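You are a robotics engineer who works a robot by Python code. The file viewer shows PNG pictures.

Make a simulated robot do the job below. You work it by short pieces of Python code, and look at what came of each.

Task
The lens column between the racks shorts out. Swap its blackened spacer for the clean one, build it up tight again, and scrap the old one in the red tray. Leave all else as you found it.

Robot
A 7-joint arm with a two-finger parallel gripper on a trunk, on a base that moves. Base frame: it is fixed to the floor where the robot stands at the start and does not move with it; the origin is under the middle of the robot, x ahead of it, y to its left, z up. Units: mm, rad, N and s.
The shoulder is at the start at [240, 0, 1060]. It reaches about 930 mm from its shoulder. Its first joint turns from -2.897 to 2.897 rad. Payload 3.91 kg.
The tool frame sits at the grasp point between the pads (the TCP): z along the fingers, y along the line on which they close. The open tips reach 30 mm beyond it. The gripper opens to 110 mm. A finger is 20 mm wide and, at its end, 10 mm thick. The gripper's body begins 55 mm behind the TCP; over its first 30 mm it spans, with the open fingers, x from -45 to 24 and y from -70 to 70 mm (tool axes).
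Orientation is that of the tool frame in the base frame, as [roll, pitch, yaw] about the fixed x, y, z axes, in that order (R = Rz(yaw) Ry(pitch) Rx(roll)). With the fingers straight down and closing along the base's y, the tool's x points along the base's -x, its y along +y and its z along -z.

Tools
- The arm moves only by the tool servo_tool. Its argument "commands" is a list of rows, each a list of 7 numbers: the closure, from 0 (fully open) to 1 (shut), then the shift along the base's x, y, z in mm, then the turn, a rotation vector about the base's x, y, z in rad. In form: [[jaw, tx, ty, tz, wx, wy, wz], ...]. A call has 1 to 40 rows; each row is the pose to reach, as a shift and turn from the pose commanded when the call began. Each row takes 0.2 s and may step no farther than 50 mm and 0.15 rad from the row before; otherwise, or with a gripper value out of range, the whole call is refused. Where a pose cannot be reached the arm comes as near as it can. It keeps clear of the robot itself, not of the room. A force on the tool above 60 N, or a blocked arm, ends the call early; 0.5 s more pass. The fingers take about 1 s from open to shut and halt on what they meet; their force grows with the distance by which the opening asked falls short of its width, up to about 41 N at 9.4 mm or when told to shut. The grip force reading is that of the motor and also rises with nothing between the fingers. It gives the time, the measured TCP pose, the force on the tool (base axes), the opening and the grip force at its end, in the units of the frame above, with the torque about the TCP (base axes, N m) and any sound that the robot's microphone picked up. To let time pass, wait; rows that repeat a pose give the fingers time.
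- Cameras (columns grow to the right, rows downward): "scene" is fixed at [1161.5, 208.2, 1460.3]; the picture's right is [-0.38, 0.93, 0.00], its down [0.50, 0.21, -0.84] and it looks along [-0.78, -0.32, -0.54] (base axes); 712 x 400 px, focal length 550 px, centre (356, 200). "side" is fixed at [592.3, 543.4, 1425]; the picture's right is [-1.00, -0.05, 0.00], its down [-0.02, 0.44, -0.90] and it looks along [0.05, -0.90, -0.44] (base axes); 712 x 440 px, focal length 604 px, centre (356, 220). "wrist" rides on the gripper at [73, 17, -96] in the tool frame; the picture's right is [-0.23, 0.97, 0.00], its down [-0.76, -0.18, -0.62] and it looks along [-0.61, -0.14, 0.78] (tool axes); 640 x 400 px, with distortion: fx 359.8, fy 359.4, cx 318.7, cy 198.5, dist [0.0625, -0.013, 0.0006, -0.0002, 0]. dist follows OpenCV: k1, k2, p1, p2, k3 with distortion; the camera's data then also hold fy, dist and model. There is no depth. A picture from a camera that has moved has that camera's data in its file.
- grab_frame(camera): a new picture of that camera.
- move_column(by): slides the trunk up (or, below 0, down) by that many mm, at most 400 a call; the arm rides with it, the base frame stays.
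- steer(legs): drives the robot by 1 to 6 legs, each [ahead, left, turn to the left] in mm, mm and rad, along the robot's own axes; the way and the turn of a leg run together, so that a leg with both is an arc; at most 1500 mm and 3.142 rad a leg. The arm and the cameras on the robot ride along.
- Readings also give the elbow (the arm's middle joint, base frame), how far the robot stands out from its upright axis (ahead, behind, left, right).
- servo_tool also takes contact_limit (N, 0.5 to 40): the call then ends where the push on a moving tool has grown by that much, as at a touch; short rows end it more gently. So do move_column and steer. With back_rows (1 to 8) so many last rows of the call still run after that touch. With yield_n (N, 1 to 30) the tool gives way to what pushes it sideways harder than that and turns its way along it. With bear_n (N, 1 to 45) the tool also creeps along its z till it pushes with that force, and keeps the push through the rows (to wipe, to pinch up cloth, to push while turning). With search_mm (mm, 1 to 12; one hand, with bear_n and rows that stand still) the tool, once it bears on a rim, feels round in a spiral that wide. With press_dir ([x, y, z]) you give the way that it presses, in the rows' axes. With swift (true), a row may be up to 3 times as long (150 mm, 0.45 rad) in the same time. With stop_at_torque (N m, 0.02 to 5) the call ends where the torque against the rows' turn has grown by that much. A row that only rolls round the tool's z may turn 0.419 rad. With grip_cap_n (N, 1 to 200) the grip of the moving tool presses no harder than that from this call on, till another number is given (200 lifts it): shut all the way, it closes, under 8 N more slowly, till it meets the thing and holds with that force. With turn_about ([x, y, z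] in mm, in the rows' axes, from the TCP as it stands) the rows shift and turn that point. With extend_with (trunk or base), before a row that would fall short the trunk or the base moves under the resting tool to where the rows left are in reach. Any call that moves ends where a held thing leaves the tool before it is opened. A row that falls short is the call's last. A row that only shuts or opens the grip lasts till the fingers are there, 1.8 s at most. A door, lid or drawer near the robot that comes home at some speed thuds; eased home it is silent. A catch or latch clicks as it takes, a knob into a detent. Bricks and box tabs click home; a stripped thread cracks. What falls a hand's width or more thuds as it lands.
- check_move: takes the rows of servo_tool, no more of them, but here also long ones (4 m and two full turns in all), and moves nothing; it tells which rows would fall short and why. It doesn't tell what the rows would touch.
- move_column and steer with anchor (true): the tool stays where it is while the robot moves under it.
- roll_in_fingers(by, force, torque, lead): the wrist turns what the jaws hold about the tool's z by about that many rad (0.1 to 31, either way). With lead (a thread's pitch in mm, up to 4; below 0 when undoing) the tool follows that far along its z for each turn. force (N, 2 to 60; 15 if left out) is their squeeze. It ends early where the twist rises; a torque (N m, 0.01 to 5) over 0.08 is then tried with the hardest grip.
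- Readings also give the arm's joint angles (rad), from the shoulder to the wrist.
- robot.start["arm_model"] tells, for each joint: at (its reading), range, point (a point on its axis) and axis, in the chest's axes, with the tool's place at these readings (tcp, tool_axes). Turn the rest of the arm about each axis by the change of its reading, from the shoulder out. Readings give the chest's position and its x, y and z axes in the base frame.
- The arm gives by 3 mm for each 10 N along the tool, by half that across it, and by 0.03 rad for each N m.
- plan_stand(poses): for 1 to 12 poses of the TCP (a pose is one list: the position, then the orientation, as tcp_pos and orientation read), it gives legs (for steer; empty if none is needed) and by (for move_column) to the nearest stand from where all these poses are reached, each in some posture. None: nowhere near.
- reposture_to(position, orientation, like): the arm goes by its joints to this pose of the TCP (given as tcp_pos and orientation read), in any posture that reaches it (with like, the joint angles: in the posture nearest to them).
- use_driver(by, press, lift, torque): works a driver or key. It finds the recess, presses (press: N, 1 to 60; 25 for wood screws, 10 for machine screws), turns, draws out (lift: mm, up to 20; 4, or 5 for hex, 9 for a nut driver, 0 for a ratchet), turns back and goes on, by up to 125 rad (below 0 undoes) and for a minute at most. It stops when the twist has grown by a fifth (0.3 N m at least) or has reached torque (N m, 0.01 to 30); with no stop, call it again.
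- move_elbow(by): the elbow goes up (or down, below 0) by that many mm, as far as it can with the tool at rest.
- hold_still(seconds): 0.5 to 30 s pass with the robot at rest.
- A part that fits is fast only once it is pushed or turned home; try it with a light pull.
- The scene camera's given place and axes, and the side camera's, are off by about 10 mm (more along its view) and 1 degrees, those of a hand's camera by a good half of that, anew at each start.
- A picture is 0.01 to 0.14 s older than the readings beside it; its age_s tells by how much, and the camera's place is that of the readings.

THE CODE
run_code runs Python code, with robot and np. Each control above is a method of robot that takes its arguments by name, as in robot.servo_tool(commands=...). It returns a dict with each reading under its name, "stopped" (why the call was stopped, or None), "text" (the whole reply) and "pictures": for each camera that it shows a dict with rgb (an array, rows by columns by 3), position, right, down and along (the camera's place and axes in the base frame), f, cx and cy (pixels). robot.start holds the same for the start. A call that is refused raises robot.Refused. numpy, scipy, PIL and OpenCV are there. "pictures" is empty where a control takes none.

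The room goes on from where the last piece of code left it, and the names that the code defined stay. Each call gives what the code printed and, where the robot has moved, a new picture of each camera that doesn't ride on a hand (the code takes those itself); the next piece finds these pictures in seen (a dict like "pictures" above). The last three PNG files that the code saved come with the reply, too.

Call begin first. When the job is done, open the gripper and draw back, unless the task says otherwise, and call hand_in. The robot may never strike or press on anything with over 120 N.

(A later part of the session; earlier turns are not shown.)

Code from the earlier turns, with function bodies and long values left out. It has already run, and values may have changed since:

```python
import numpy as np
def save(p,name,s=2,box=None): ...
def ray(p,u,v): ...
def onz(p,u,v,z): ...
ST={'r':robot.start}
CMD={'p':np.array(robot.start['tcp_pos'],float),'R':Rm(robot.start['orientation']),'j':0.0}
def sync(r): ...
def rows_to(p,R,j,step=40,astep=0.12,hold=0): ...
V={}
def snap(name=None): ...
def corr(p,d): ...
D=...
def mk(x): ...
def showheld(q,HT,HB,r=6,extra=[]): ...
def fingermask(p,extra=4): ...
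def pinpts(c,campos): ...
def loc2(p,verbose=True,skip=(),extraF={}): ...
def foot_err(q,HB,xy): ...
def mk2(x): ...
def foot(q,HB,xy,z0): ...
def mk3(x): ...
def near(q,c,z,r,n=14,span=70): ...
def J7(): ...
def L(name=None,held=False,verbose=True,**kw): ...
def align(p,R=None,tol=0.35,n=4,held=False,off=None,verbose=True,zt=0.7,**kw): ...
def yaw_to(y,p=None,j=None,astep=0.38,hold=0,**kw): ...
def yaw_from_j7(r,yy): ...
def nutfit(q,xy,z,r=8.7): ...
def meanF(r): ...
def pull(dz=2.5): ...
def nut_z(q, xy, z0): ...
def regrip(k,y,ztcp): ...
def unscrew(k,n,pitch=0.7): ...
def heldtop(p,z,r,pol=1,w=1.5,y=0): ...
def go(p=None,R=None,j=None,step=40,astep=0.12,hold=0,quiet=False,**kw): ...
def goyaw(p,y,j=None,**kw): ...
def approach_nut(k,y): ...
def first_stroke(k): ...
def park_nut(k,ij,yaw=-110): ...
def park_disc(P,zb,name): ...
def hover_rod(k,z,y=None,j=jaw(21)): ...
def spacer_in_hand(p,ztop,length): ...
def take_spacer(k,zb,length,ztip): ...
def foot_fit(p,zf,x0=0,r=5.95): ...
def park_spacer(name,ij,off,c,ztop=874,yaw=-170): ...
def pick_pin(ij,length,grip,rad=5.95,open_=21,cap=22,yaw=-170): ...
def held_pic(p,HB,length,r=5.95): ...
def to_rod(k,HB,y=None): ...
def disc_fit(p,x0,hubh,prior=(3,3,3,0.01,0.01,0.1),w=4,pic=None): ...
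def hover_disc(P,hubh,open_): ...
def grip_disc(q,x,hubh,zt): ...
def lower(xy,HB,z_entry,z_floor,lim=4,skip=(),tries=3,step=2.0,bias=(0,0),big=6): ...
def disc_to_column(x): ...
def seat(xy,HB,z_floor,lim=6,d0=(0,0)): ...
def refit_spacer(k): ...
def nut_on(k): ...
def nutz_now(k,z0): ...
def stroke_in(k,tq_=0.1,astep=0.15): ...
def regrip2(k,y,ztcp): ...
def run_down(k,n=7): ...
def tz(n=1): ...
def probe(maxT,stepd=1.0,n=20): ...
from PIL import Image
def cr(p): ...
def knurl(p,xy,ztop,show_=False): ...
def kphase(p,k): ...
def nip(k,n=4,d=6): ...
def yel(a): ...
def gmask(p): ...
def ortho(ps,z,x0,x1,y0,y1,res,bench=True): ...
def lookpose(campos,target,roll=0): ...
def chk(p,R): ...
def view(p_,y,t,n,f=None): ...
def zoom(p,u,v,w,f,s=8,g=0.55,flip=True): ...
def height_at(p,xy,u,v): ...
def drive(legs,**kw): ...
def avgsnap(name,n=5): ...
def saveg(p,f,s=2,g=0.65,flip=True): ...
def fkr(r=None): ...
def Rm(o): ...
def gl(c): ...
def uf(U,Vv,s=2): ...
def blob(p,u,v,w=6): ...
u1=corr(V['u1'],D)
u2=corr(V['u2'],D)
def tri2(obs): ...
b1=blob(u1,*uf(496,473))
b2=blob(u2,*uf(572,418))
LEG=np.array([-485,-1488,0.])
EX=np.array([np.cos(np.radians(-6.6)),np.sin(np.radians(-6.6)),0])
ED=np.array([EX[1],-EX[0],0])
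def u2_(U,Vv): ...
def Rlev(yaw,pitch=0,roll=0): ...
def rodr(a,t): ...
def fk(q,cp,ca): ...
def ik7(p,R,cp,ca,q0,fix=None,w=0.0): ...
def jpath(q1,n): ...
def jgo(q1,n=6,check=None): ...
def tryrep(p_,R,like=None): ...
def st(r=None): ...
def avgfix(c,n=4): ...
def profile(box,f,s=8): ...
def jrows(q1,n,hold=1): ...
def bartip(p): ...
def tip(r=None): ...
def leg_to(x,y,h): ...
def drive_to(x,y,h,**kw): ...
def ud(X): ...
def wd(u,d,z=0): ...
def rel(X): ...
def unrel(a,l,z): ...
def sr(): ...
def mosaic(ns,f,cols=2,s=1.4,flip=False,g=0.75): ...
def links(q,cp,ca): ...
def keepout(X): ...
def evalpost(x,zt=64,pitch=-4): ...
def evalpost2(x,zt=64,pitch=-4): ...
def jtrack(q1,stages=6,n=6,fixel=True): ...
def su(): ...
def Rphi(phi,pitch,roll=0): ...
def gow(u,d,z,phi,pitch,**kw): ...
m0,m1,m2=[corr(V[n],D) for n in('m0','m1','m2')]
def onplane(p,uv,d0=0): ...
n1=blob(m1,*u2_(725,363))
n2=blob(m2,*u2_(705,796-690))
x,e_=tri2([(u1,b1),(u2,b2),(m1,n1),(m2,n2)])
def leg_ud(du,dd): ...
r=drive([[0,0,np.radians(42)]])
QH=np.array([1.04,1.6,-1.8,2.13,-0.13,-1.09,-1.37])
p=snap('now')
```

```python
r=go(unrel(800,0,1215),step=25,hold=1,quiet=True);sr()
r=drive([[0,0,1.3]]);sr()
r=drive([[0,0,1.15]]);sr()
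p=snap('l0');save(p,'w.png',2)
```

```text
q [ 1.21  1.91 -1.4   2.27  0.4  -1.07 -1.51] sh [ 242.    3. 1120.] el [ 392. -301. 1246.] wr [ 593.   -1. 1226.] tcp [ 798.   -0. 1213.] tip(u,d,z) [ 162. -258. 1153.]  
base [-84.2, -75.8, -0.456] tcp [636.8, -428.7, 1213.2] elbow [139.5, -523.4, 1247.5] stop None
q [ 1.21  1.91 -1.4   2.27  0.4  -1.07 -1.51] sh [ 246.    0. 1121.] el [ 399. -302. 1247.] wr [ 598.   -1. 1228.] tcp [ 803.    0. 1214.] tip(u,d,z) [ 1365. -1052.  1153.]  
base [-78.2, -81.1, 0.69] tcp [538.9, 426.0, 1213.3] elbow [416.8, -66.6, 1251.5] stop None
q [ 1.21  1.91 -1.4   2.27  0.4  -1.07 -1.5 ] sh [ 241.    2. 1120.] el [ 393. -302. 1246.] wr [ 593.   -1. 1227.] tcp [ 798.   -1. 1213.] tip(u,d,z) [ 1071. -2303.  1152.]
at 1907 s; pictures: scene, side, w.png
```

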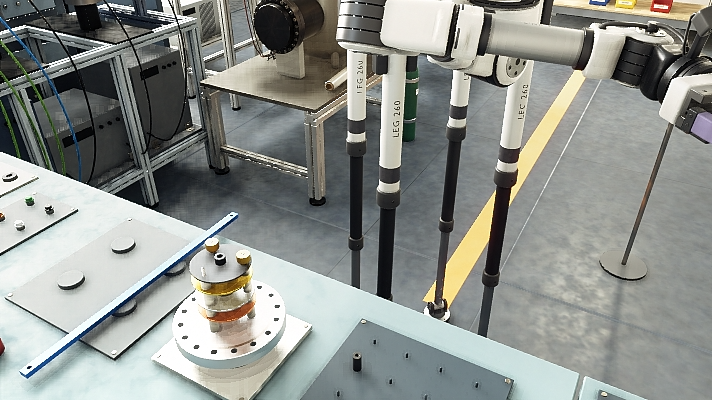

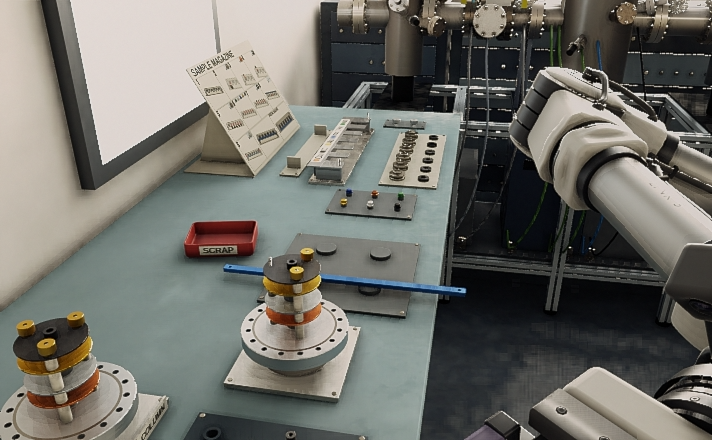

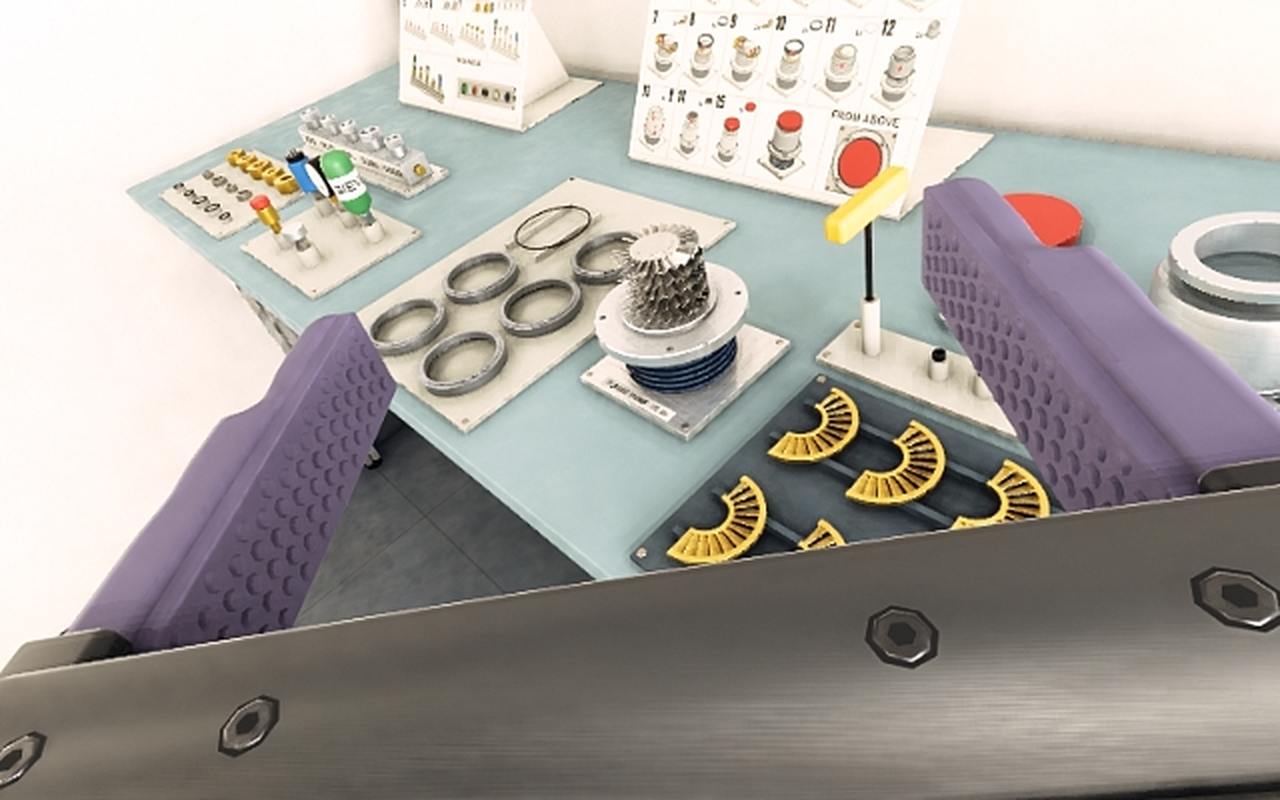

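```python
r=go(unrel(760,0,1260),Rlev(np.degrees(ST['r']['robot x, y, heading'][2]),18),step=25,astep=0.1,hold=1,quiet=True);sr()
r=drive([[0,0,0.9]]);p=snap('l1');save(p,'w1.png',2)
r=drive([[0,0,0.7]]);p=snap('l2');save(p,'w2.png',2)
```

```text
q [ 1.23  1.78 -1.41  2.39 -0.1  -1.2  -1.4 ] sh [ 241.    2. 1120.] el [ 392. -317. 1201.] wr [ 564.    1. 1195.] tcp [ 759.    2. 1259.] tip(u,d,z) [ 1036. -2272.  1350.]  
base [-82.1, -76.5, 1.584] tcp [-89.1, 679.5, 1258.8] elbow [234.0, 317.2, 1203.9] stop None
base [-80.8, -78.0, 2.281] tcp [-573.1, 495.6, 1258.4] elbow [-91.0, 424.3, 1202.5] stop None
at 1914 s; pictures: scene, side, w1.png, w2.png
```

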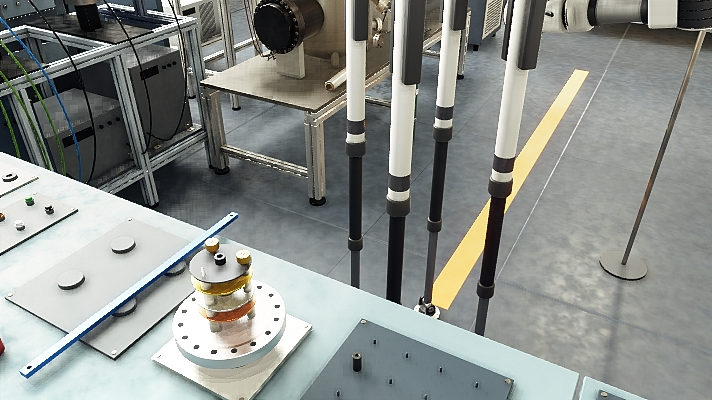

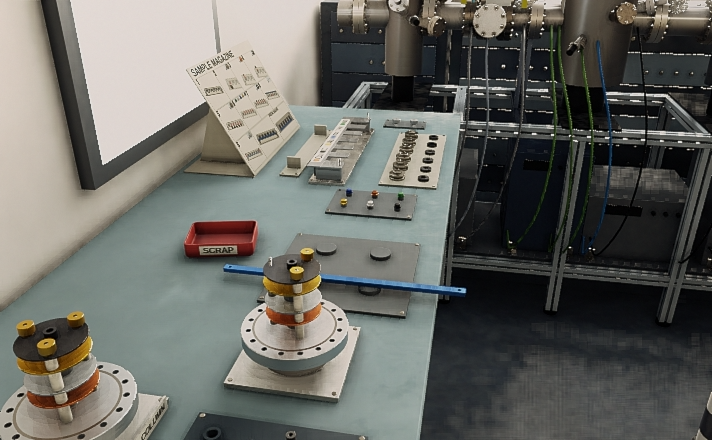

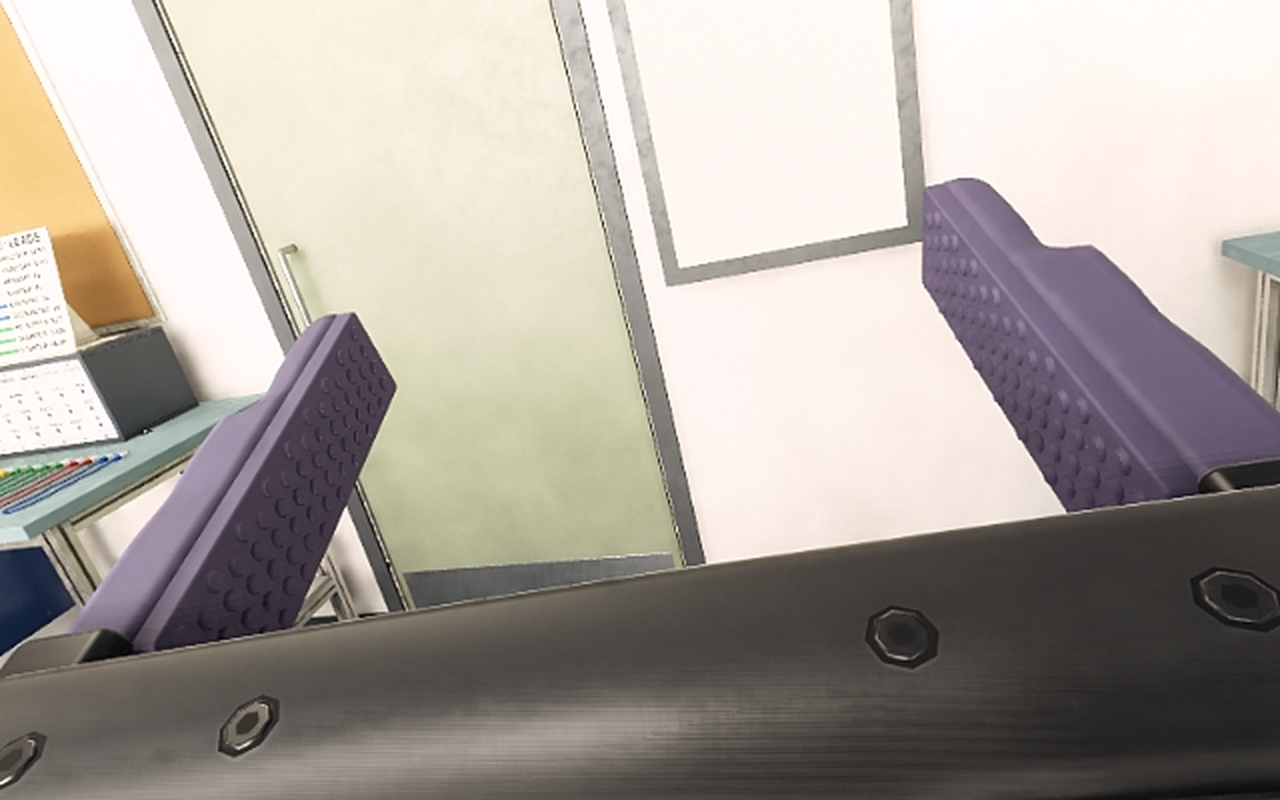

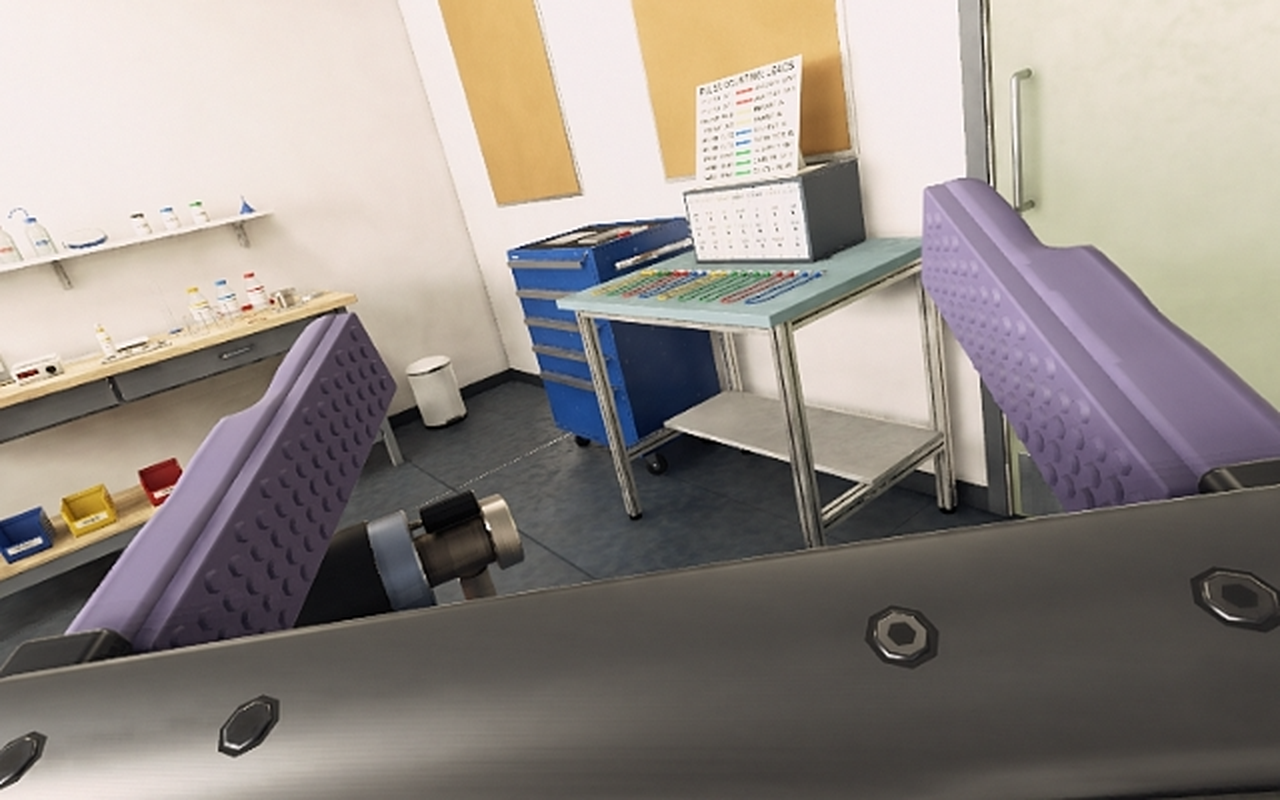

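```python
r=drive([[0,0,-0.9]])
for k in V:
    p=V[k]
    if isinstance(p,dict) and 'position' in p:
        o=np.array(p['position']);a=np.array(p['along'])
        if o[0]<450: print(k,o.round(0),'az %.0f el %.0f'%(np.degrees(np.arctan2(a[1],a[0])),np.degrees(np.arcsin(a[2]))),end=' | ')
```

```text
base [-79.0, -81.1, 1.38] tcp [63.0, 664.5, 1259.0] elbow [303.5, 246.4, 1201.8] stop None
w0 [ 422.  138. 1295.] az -13 el -52 | f9 [ 408.  165. 1246.] az -13 el -51 | f21 [343. 286. 915.] az -6 el -52 | f22 [367. 352. 905.] az -50 el -37 | f23 [331. 283. 904.] az -3 el -37 | f24 [359. 211. 904.] az 45 el -37 | f25 [ 411.  188. 1000.] az 86 el -24 | f33 [ 282.  -74. 1026.] az -13 el -12 | f34 [278.   2. 302.] az -1 el -10 | f35 [304.  73. 302.] az -38 el -10 | f36 [299. -68. 301.] az 34 el -10 | f37 [220. 336. 302.] az 22 el -10 | f38 [245. 156. 303.] az -28 el -10 | f39 [ 309. -137.  303.] az -70 el -10 | f40 [ 335. -187.  301.] az -108 el -10 | u0 [ -312. -1152.   351.] az -133 el -10 | u1 [ -353. -1220.   235.] az -113 el -10 | u2 [ -124. -1275.   192.] az -121 el -10 | be0 [ 446. -329. 1127.] az -41 el -75 | be1 [ 380. -412. 1117.] az 10 el -61 | be2 [ 261. -301.  952.] az 2 el -33 | be3 [ 314. -309.  941.] az 2 el -32 | be4 [ 384. -319.  941.] az 2 el -33 | bh [ 384. -318.  962.] az 2 el -33 | bt [ 384. -318.  940.] az 2 el -32 | bt2 [ 242. -297.  946.] az 2 el -32 | v0 [-279. -915. 1256.] az -106 el -12 | v1 [-659. -774. 1256.] az -141 el -12 | v2 [-899. -394. 1258.] az 179 el -12 | v3 [-811.  104. 1256.] az 134 el -13 | v4 [ -408. -1256.  1278.] az -117 el -39 | m0 [ -355. -1278.   169.] az -86 el -41 | m1 [ -354. -1226.   214.] az -93 el -13 | m2 [ -358. -1260.   189.] az -90 el -31 | now [-229. -822. 1114.] az -89 el -41 | l1 [ -71.  565. 1298.] az 99 el -19 | l2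 [-487.  422. 1298.] az 139 el -19 |
at 1917 s; pictures: scene, side
```

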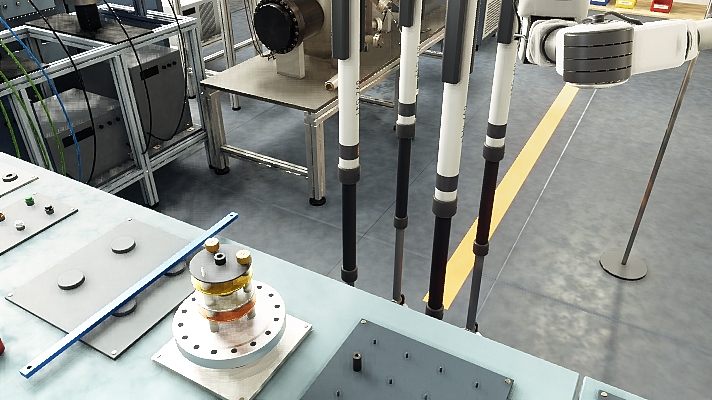

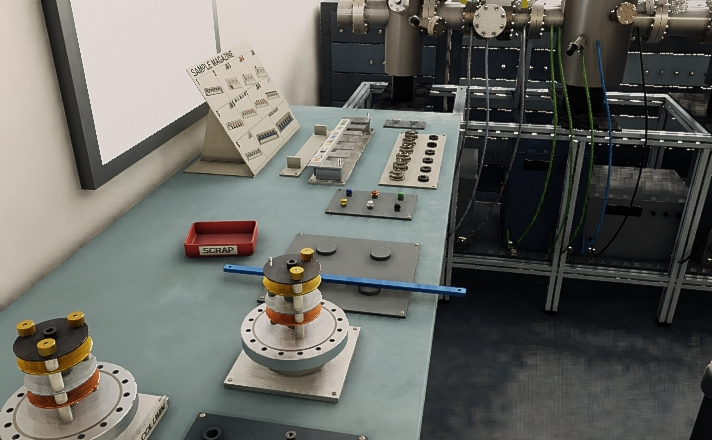

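```python
saveg(V['v1'],'a1.png') if False else save(V['v1'],'a1.png',2)
save(V['v4'],'a2.png',2)
a=V['u0']['rgb'].astype(float);Image.fromarray((255*(a/255)**0.6).astype(np.uint8)).resize((1280,800),Image.LANCZOS).save('a3.png')
```

```text
at 1917 s; pictures: a1.png, a2.png, a3.png
```

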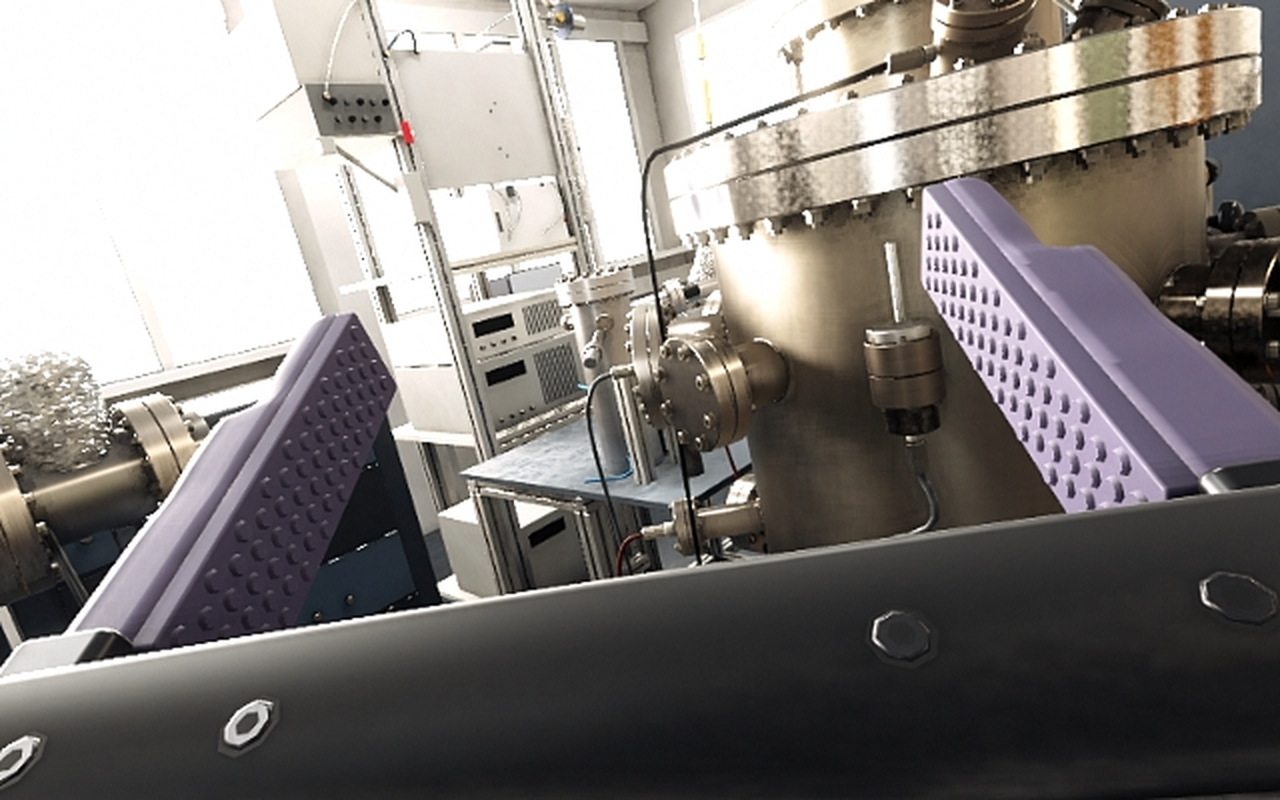

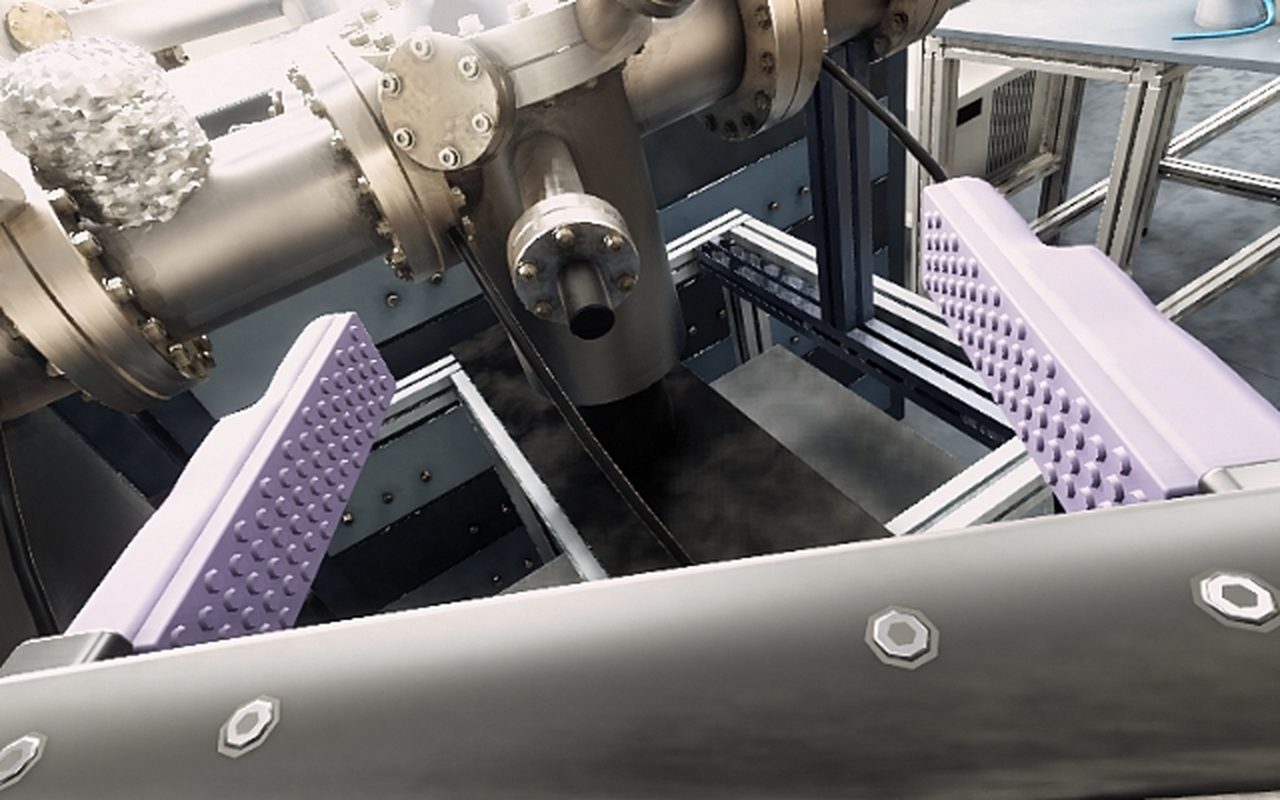

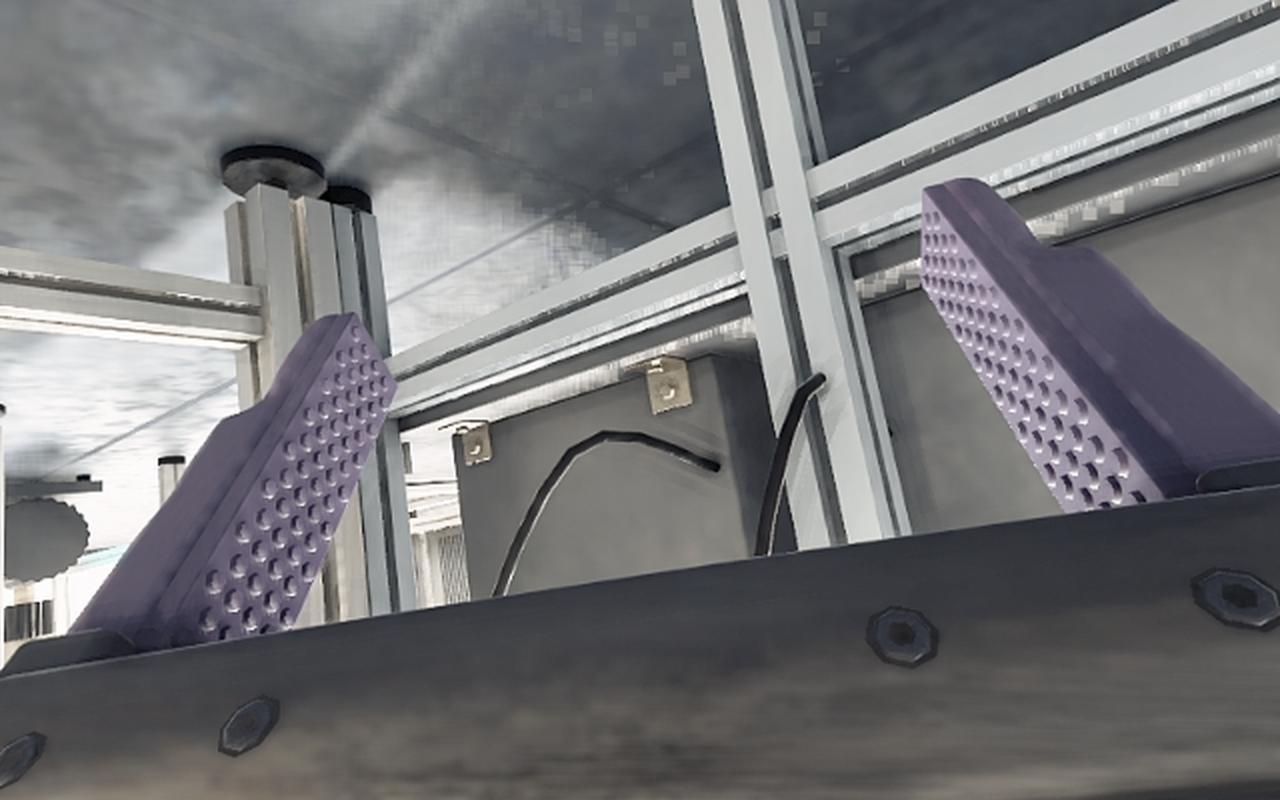

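```python
p=V['l2']
for n,(u,v) in dict(leg1=(635,517),leg3=(947,510),wheel1=(582,445),wheel2=(657,472),bin=(440,428),benchleg=(397,463),corner=(512,380)).items(): print(n,onz(p,u/2,v/2,0))
for n,(u,v) in dict(t1=(557,300),t2=(770,315),t3=(925,238)).items(): print(n,onz(p,u/2,v/2,860))
zoom(p,300,120,60,'a1.png',s=10,g=1,flip=False)
p=V['l0']
for n,(u,v) in dict(tube=(872,352),corner=(128,190)).items(): print(n,onz(p,u/2,v/2,866))
zoom(p,430,125,70,'a2.png',s=8,g=1,flip=False)
zoom(p,150,100,90,'a3.png',s=7,g=1.2,flip=False)
```

```text
leg1 [-2364.3  1888.      0. ]
leg3 [-1416.5  2360.8     0. ]
wheel1 [-3107.9  2264.1     0. ]
wheel2 [-2538.   2193.6     0. ]
bin [-4217.9  2120.8     0. ]
benchleg [-4011.3  1743.3     0. ]
corner [-4463.7  2812.2     0. ]
t1 [-2392.6  1816.4   860. ]
t2 [-1465.   1703.1   860. ]
t3 [-1419.1  2375.9   860. ]
tube [923.  571.8 866. ]
corner [ 814.5 2017.1  866. ]
at 1917 s; pictures: a1.png, a2.png, a3.png
```

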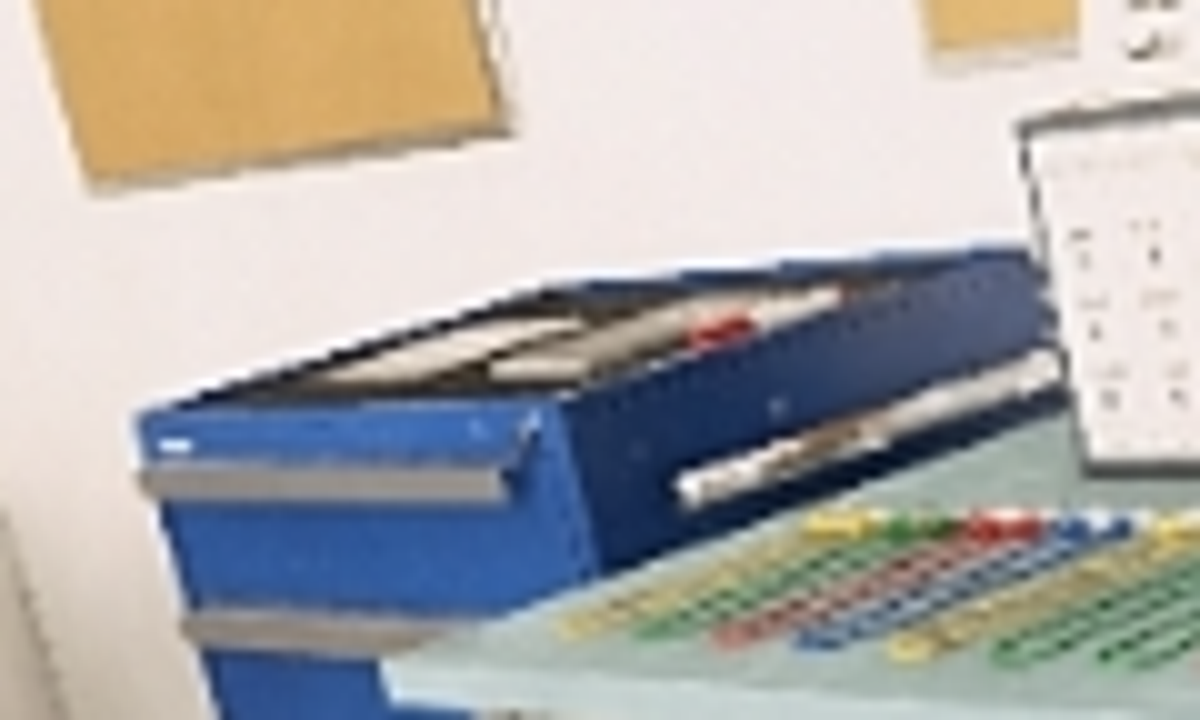

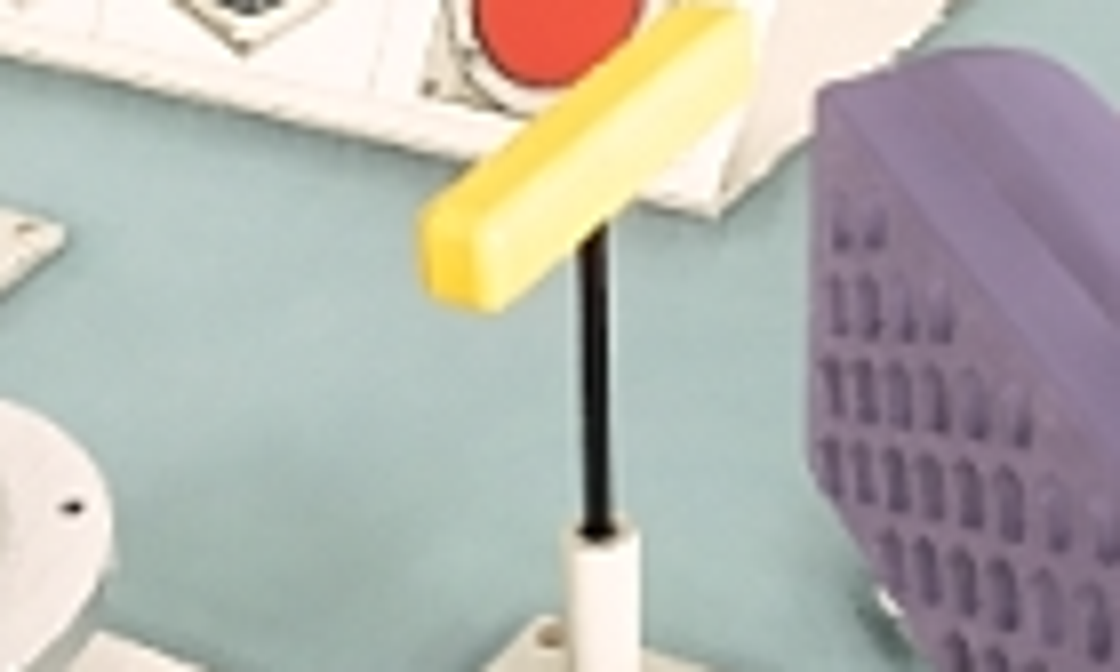

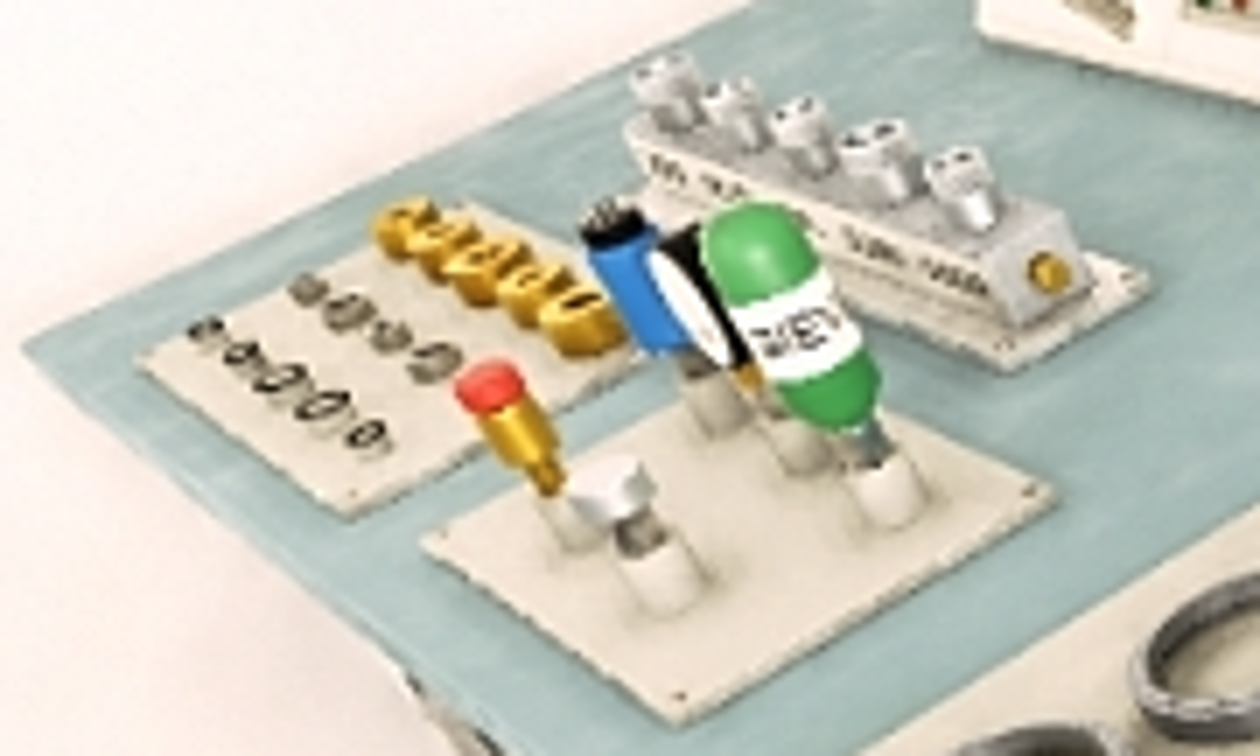

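```python
r=drive([leg_to(-100,1150,79)])
if not r['stopped']:
    r=drive([[0,0,np.radians(100)]])
    p=snap('l3');save(p,'w1.png',2)
```

```text
base [-101.8, 1130.9, 1.365] tcp [57.6, 1871.5, 1259.4] elbow [293.9, 1450.1, 1200.4] stop None
base [-94.5, 1127.4, 3.116] tcp [-853.3, 1148.2, 1259.5] elbow [-478.4, 1457.5, 1203.7] stop None
at 1928 s; pictures: scene, side, w1.png
```

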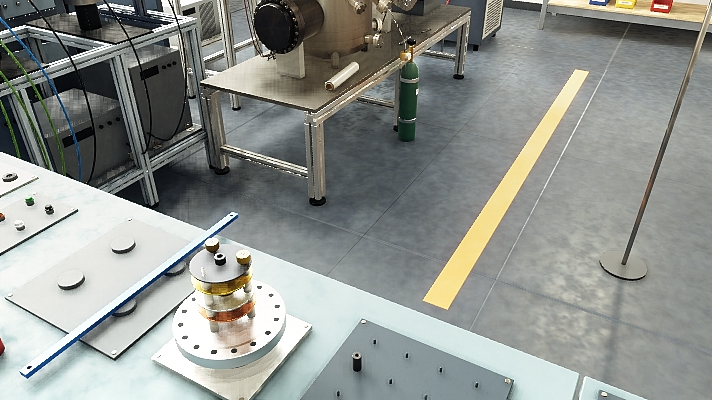

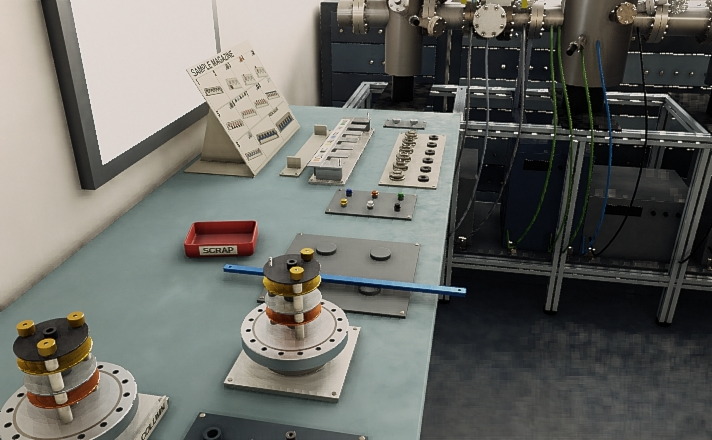

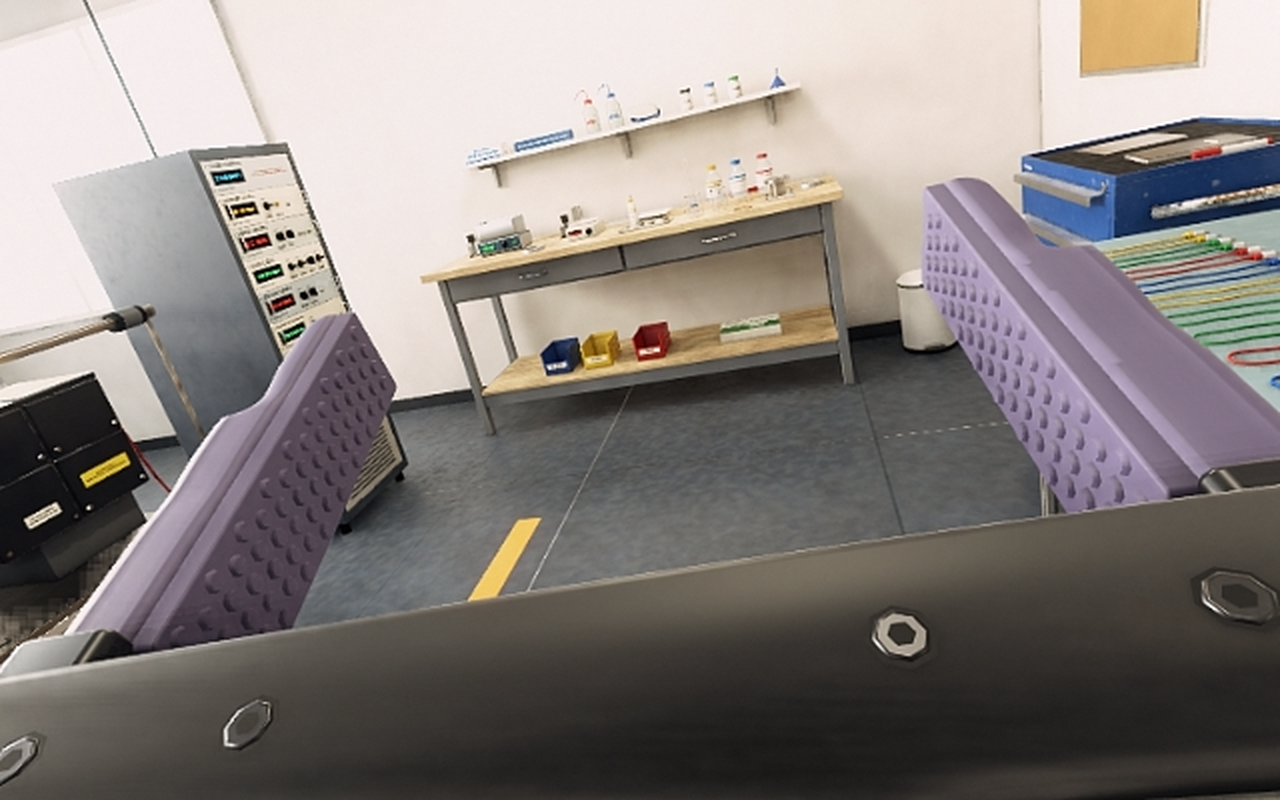

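```python
r=drive([[0,0,-np.radians(100)]])
r=drive([[0,0,-ST['r']['robot x, y, heading'][2]-np.radians(7.8)]])
r=go(unrel(720,0,1230),Rlev(-7.8,-30),step=25,astep=0.1,hold=1,quiet=True);sr()
print(robot.check_move(commands=rows_to(unrel(660,0,1180),Rlev(-7.8,-60),CMD['j'],40,0.12,0))['text'])
p=snap('l4');save(p,'w1.png',2)
```

```text
base [-96.9, 1126.0, 1.376] tcp [48.9, 1872.4, 1258.9] elbow [289.7, 1450.5, 1202.5] stop None
base [-96.5, 1131.1, -0.146] tcp [653.0, 1017.9, 1259.3] elbow [246.2, 757.4, 1202.0] stop None
q [ 1.26  1.91 -1.04  2.27  1.21 -1.28 -1.93] sh [ 239.   -3. 1122.] el [ 369. -312. 1257.] wr [ 540.   -3. 1332.] tcp [ 718.   -1. 1230.] tip(u,d,z) [ 1131. -2617.  1002.]  
every row is in reach
at 1940 s; pictures: scene, side, w1.png
```

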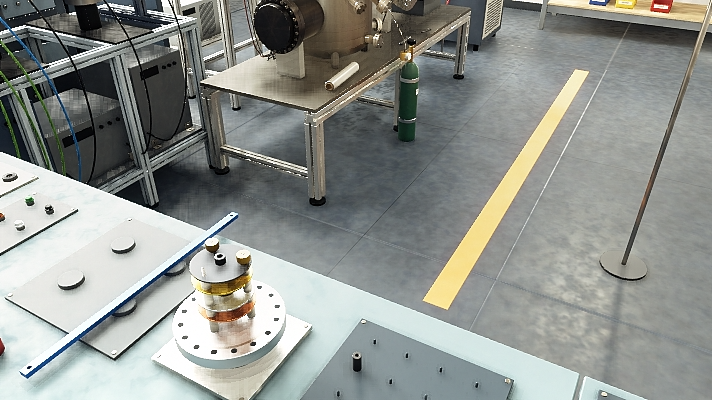

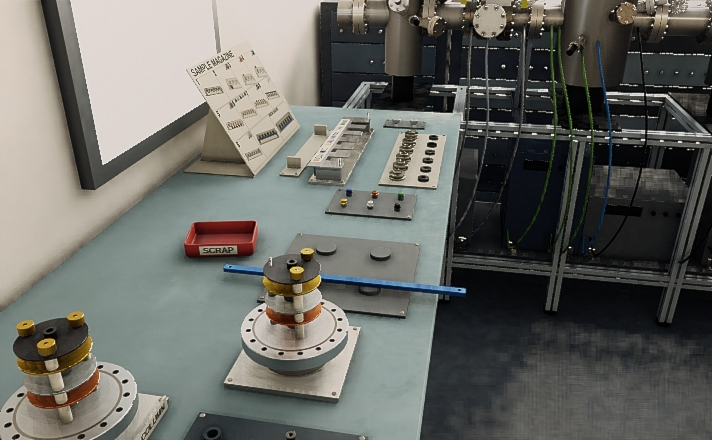

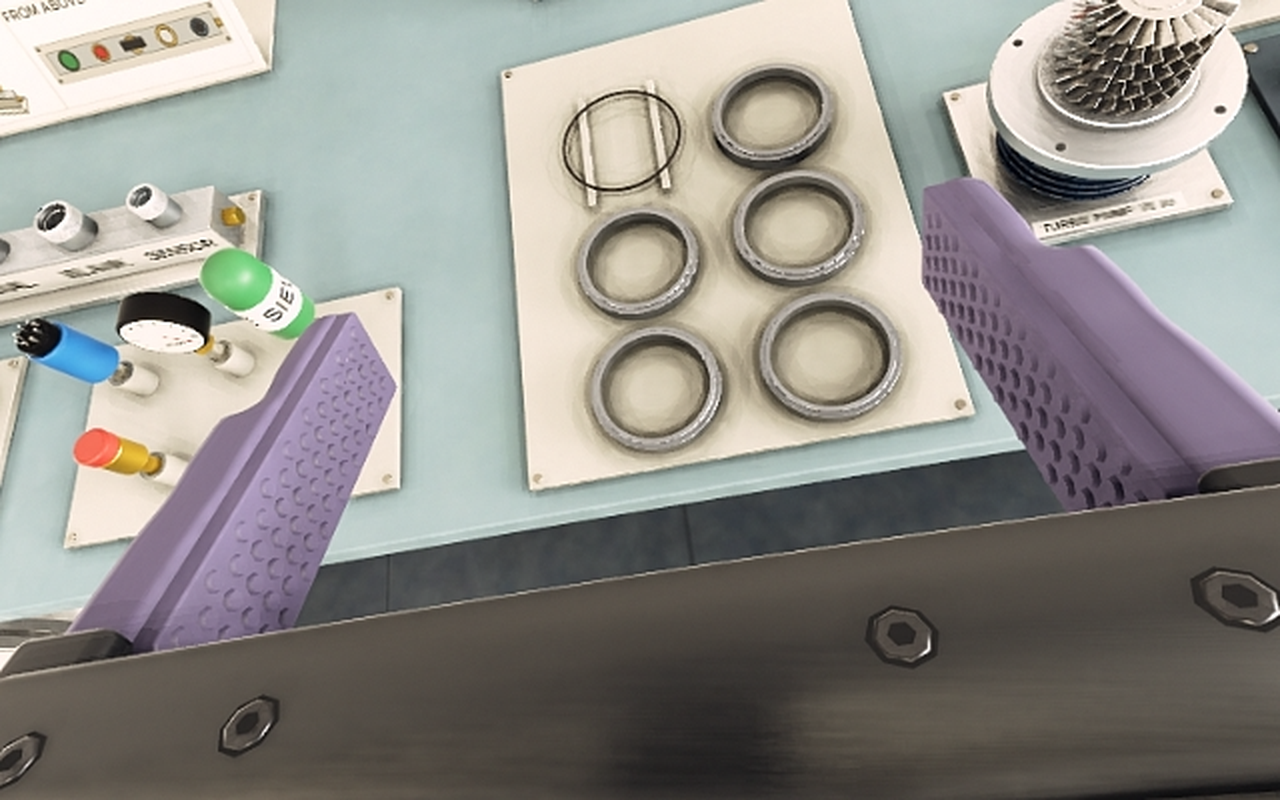

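```python
r=go(unrel(660,0,1150),Rlev(-7.8,-15),step=25,astep=0.1,hold=1,quiet=True);sr()
r=drive([leg_to(130,680,-7.8)]);sr()
p=snap('key0');save(p,'w1.png',2)
```

```text
OFF! clock: 1941.2
tcp_pos: [575.1, 1032.9, 1172.7]
orientation: [-3.138, -1.234, -0.138]
contact_force: [0.3, -0.8, 0.2]
ft_torque: [-0.01, 0.03, 0.03]
opening: 108.1
gripper_force: 0.0
joint angles: [1.351, 1.785, -1.157, 2.564, 0.826, -1.286, -1.714]
elbow: [200.1, 748.9, 1211.0]
out of reach, approached as far as the arm can: row 3 (row 3: joint 4 at its end (1 is at the shoulder); short by 5.0 mm and 0.017 rad)
joints allow a turn about the tool's z of: [5.585, -0.524]
trunk travel left (down, up): [-636.0, 47.0]
robot x, y, heading: [-96.5, 1131.0, -0.146]
stands out: [711.0, 340.0, 340.0, 396.0]
chest position: [40.5, 1107.8, 1121.6]
chest axes: [[0.9892, -0.1463, 0.0], [0.1463, 0.9892, 0.0], [0.0, 0.0, 1.0]]
stops so far: 3
NOTE ['out of reach, approached as far as the arm can: row 3 (row 3: joint 4 at its end (1 is at the shoulder); short by 5.0 mm and 0.017 rad)']
q [ 1.35  1.78 -1.16  2.56  0.83 -1.29 -1.71] sh [ 239.   -3. 1122.] el [ 346. -336. 1212.] wr [ 484.   -3. 1241.] tcp [ 678.   -1. 1173.] tip(u,d,z) [ 1127. -2619.  1009.]  ['w 3 (row 3: joint 4 at its end (1 is at the shoulder); short by 5.0 mm and 0.017 rad)']
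base [125.1, 680.6, -0.132] tcp [796.3, 590.5, 1173.6] elbow [422.5, 304.0, 1211.5] stop None
q [ 1.35  1.78 -1.16  2.56  0.83 -1.28 -1.71] sh [ 238.   -2. 1122.] el [ 345. -335. 1212.] wr [ 484.   -2. 1242.] tcp [ 677.   -1. 1174.] tip(u,d,z) [ 1397. -2210.  1009.]
at 1945 s; pictures: scene, side, w1.png
```

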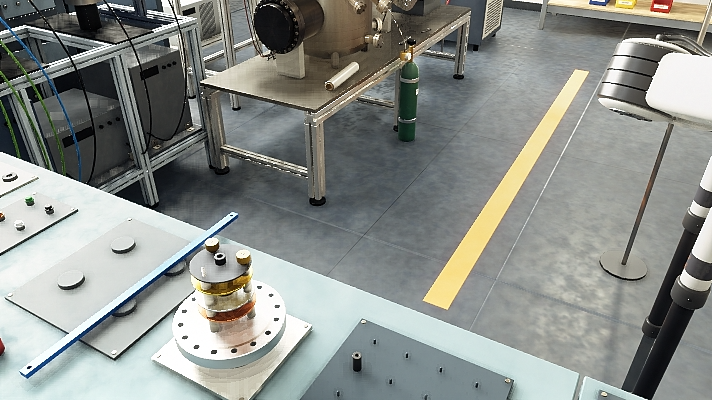

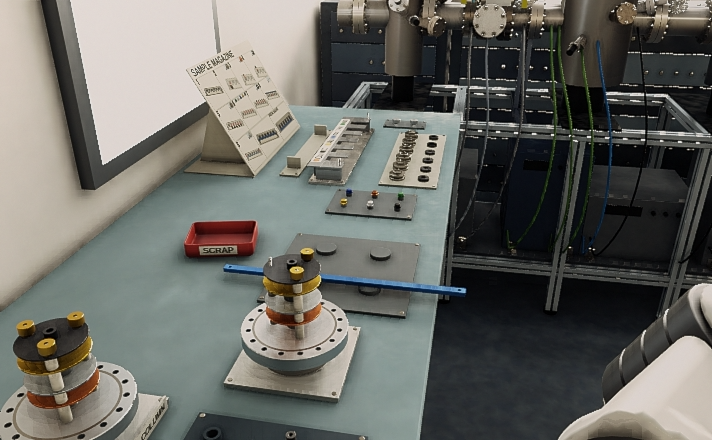

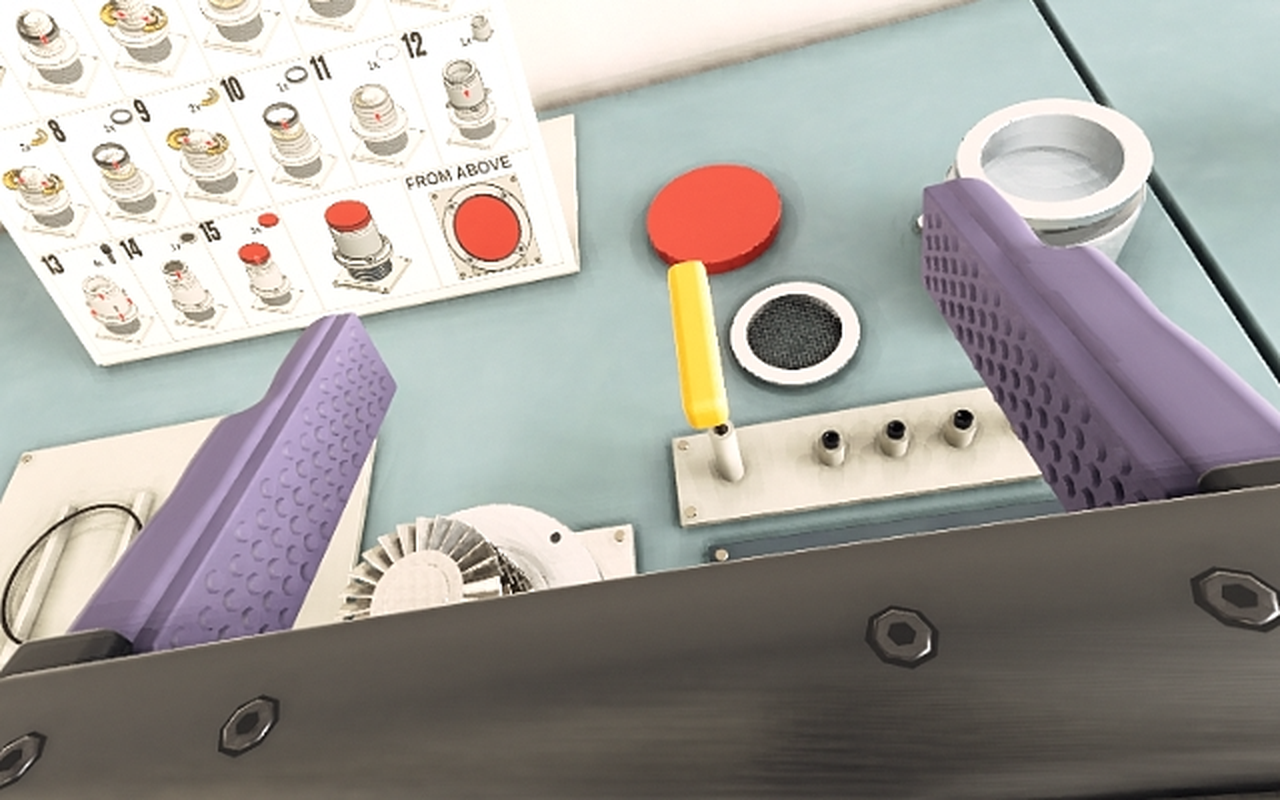

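```python
def look(p_,R,n,f=None,step=25,astep=0.1):
    if not chk(p_,R): return None
    r=go(p_,R,step=step,astep=astep,hold=2,quiet=True);print(n,np.round(r['joint angles'],2),r['stopped'])
    p=snap(n)
    if f: save(p,f,2)
    return p
look([850,500,1100],Rlev(40,-8),'key1','w1.png')
look([860,640,1100],Rlev(-35,-8),'key2','w2.png')
```

```text
key1 [ 1.54  1.96 -1.81  2.05  0.73  0.46 -2.15] None
key2 [ 0.59  0.95 -1.24  2.33 -0.45 -2.   -2.21] None
at 1952 s; pictures: scene, side, w1.png, w2.png
```

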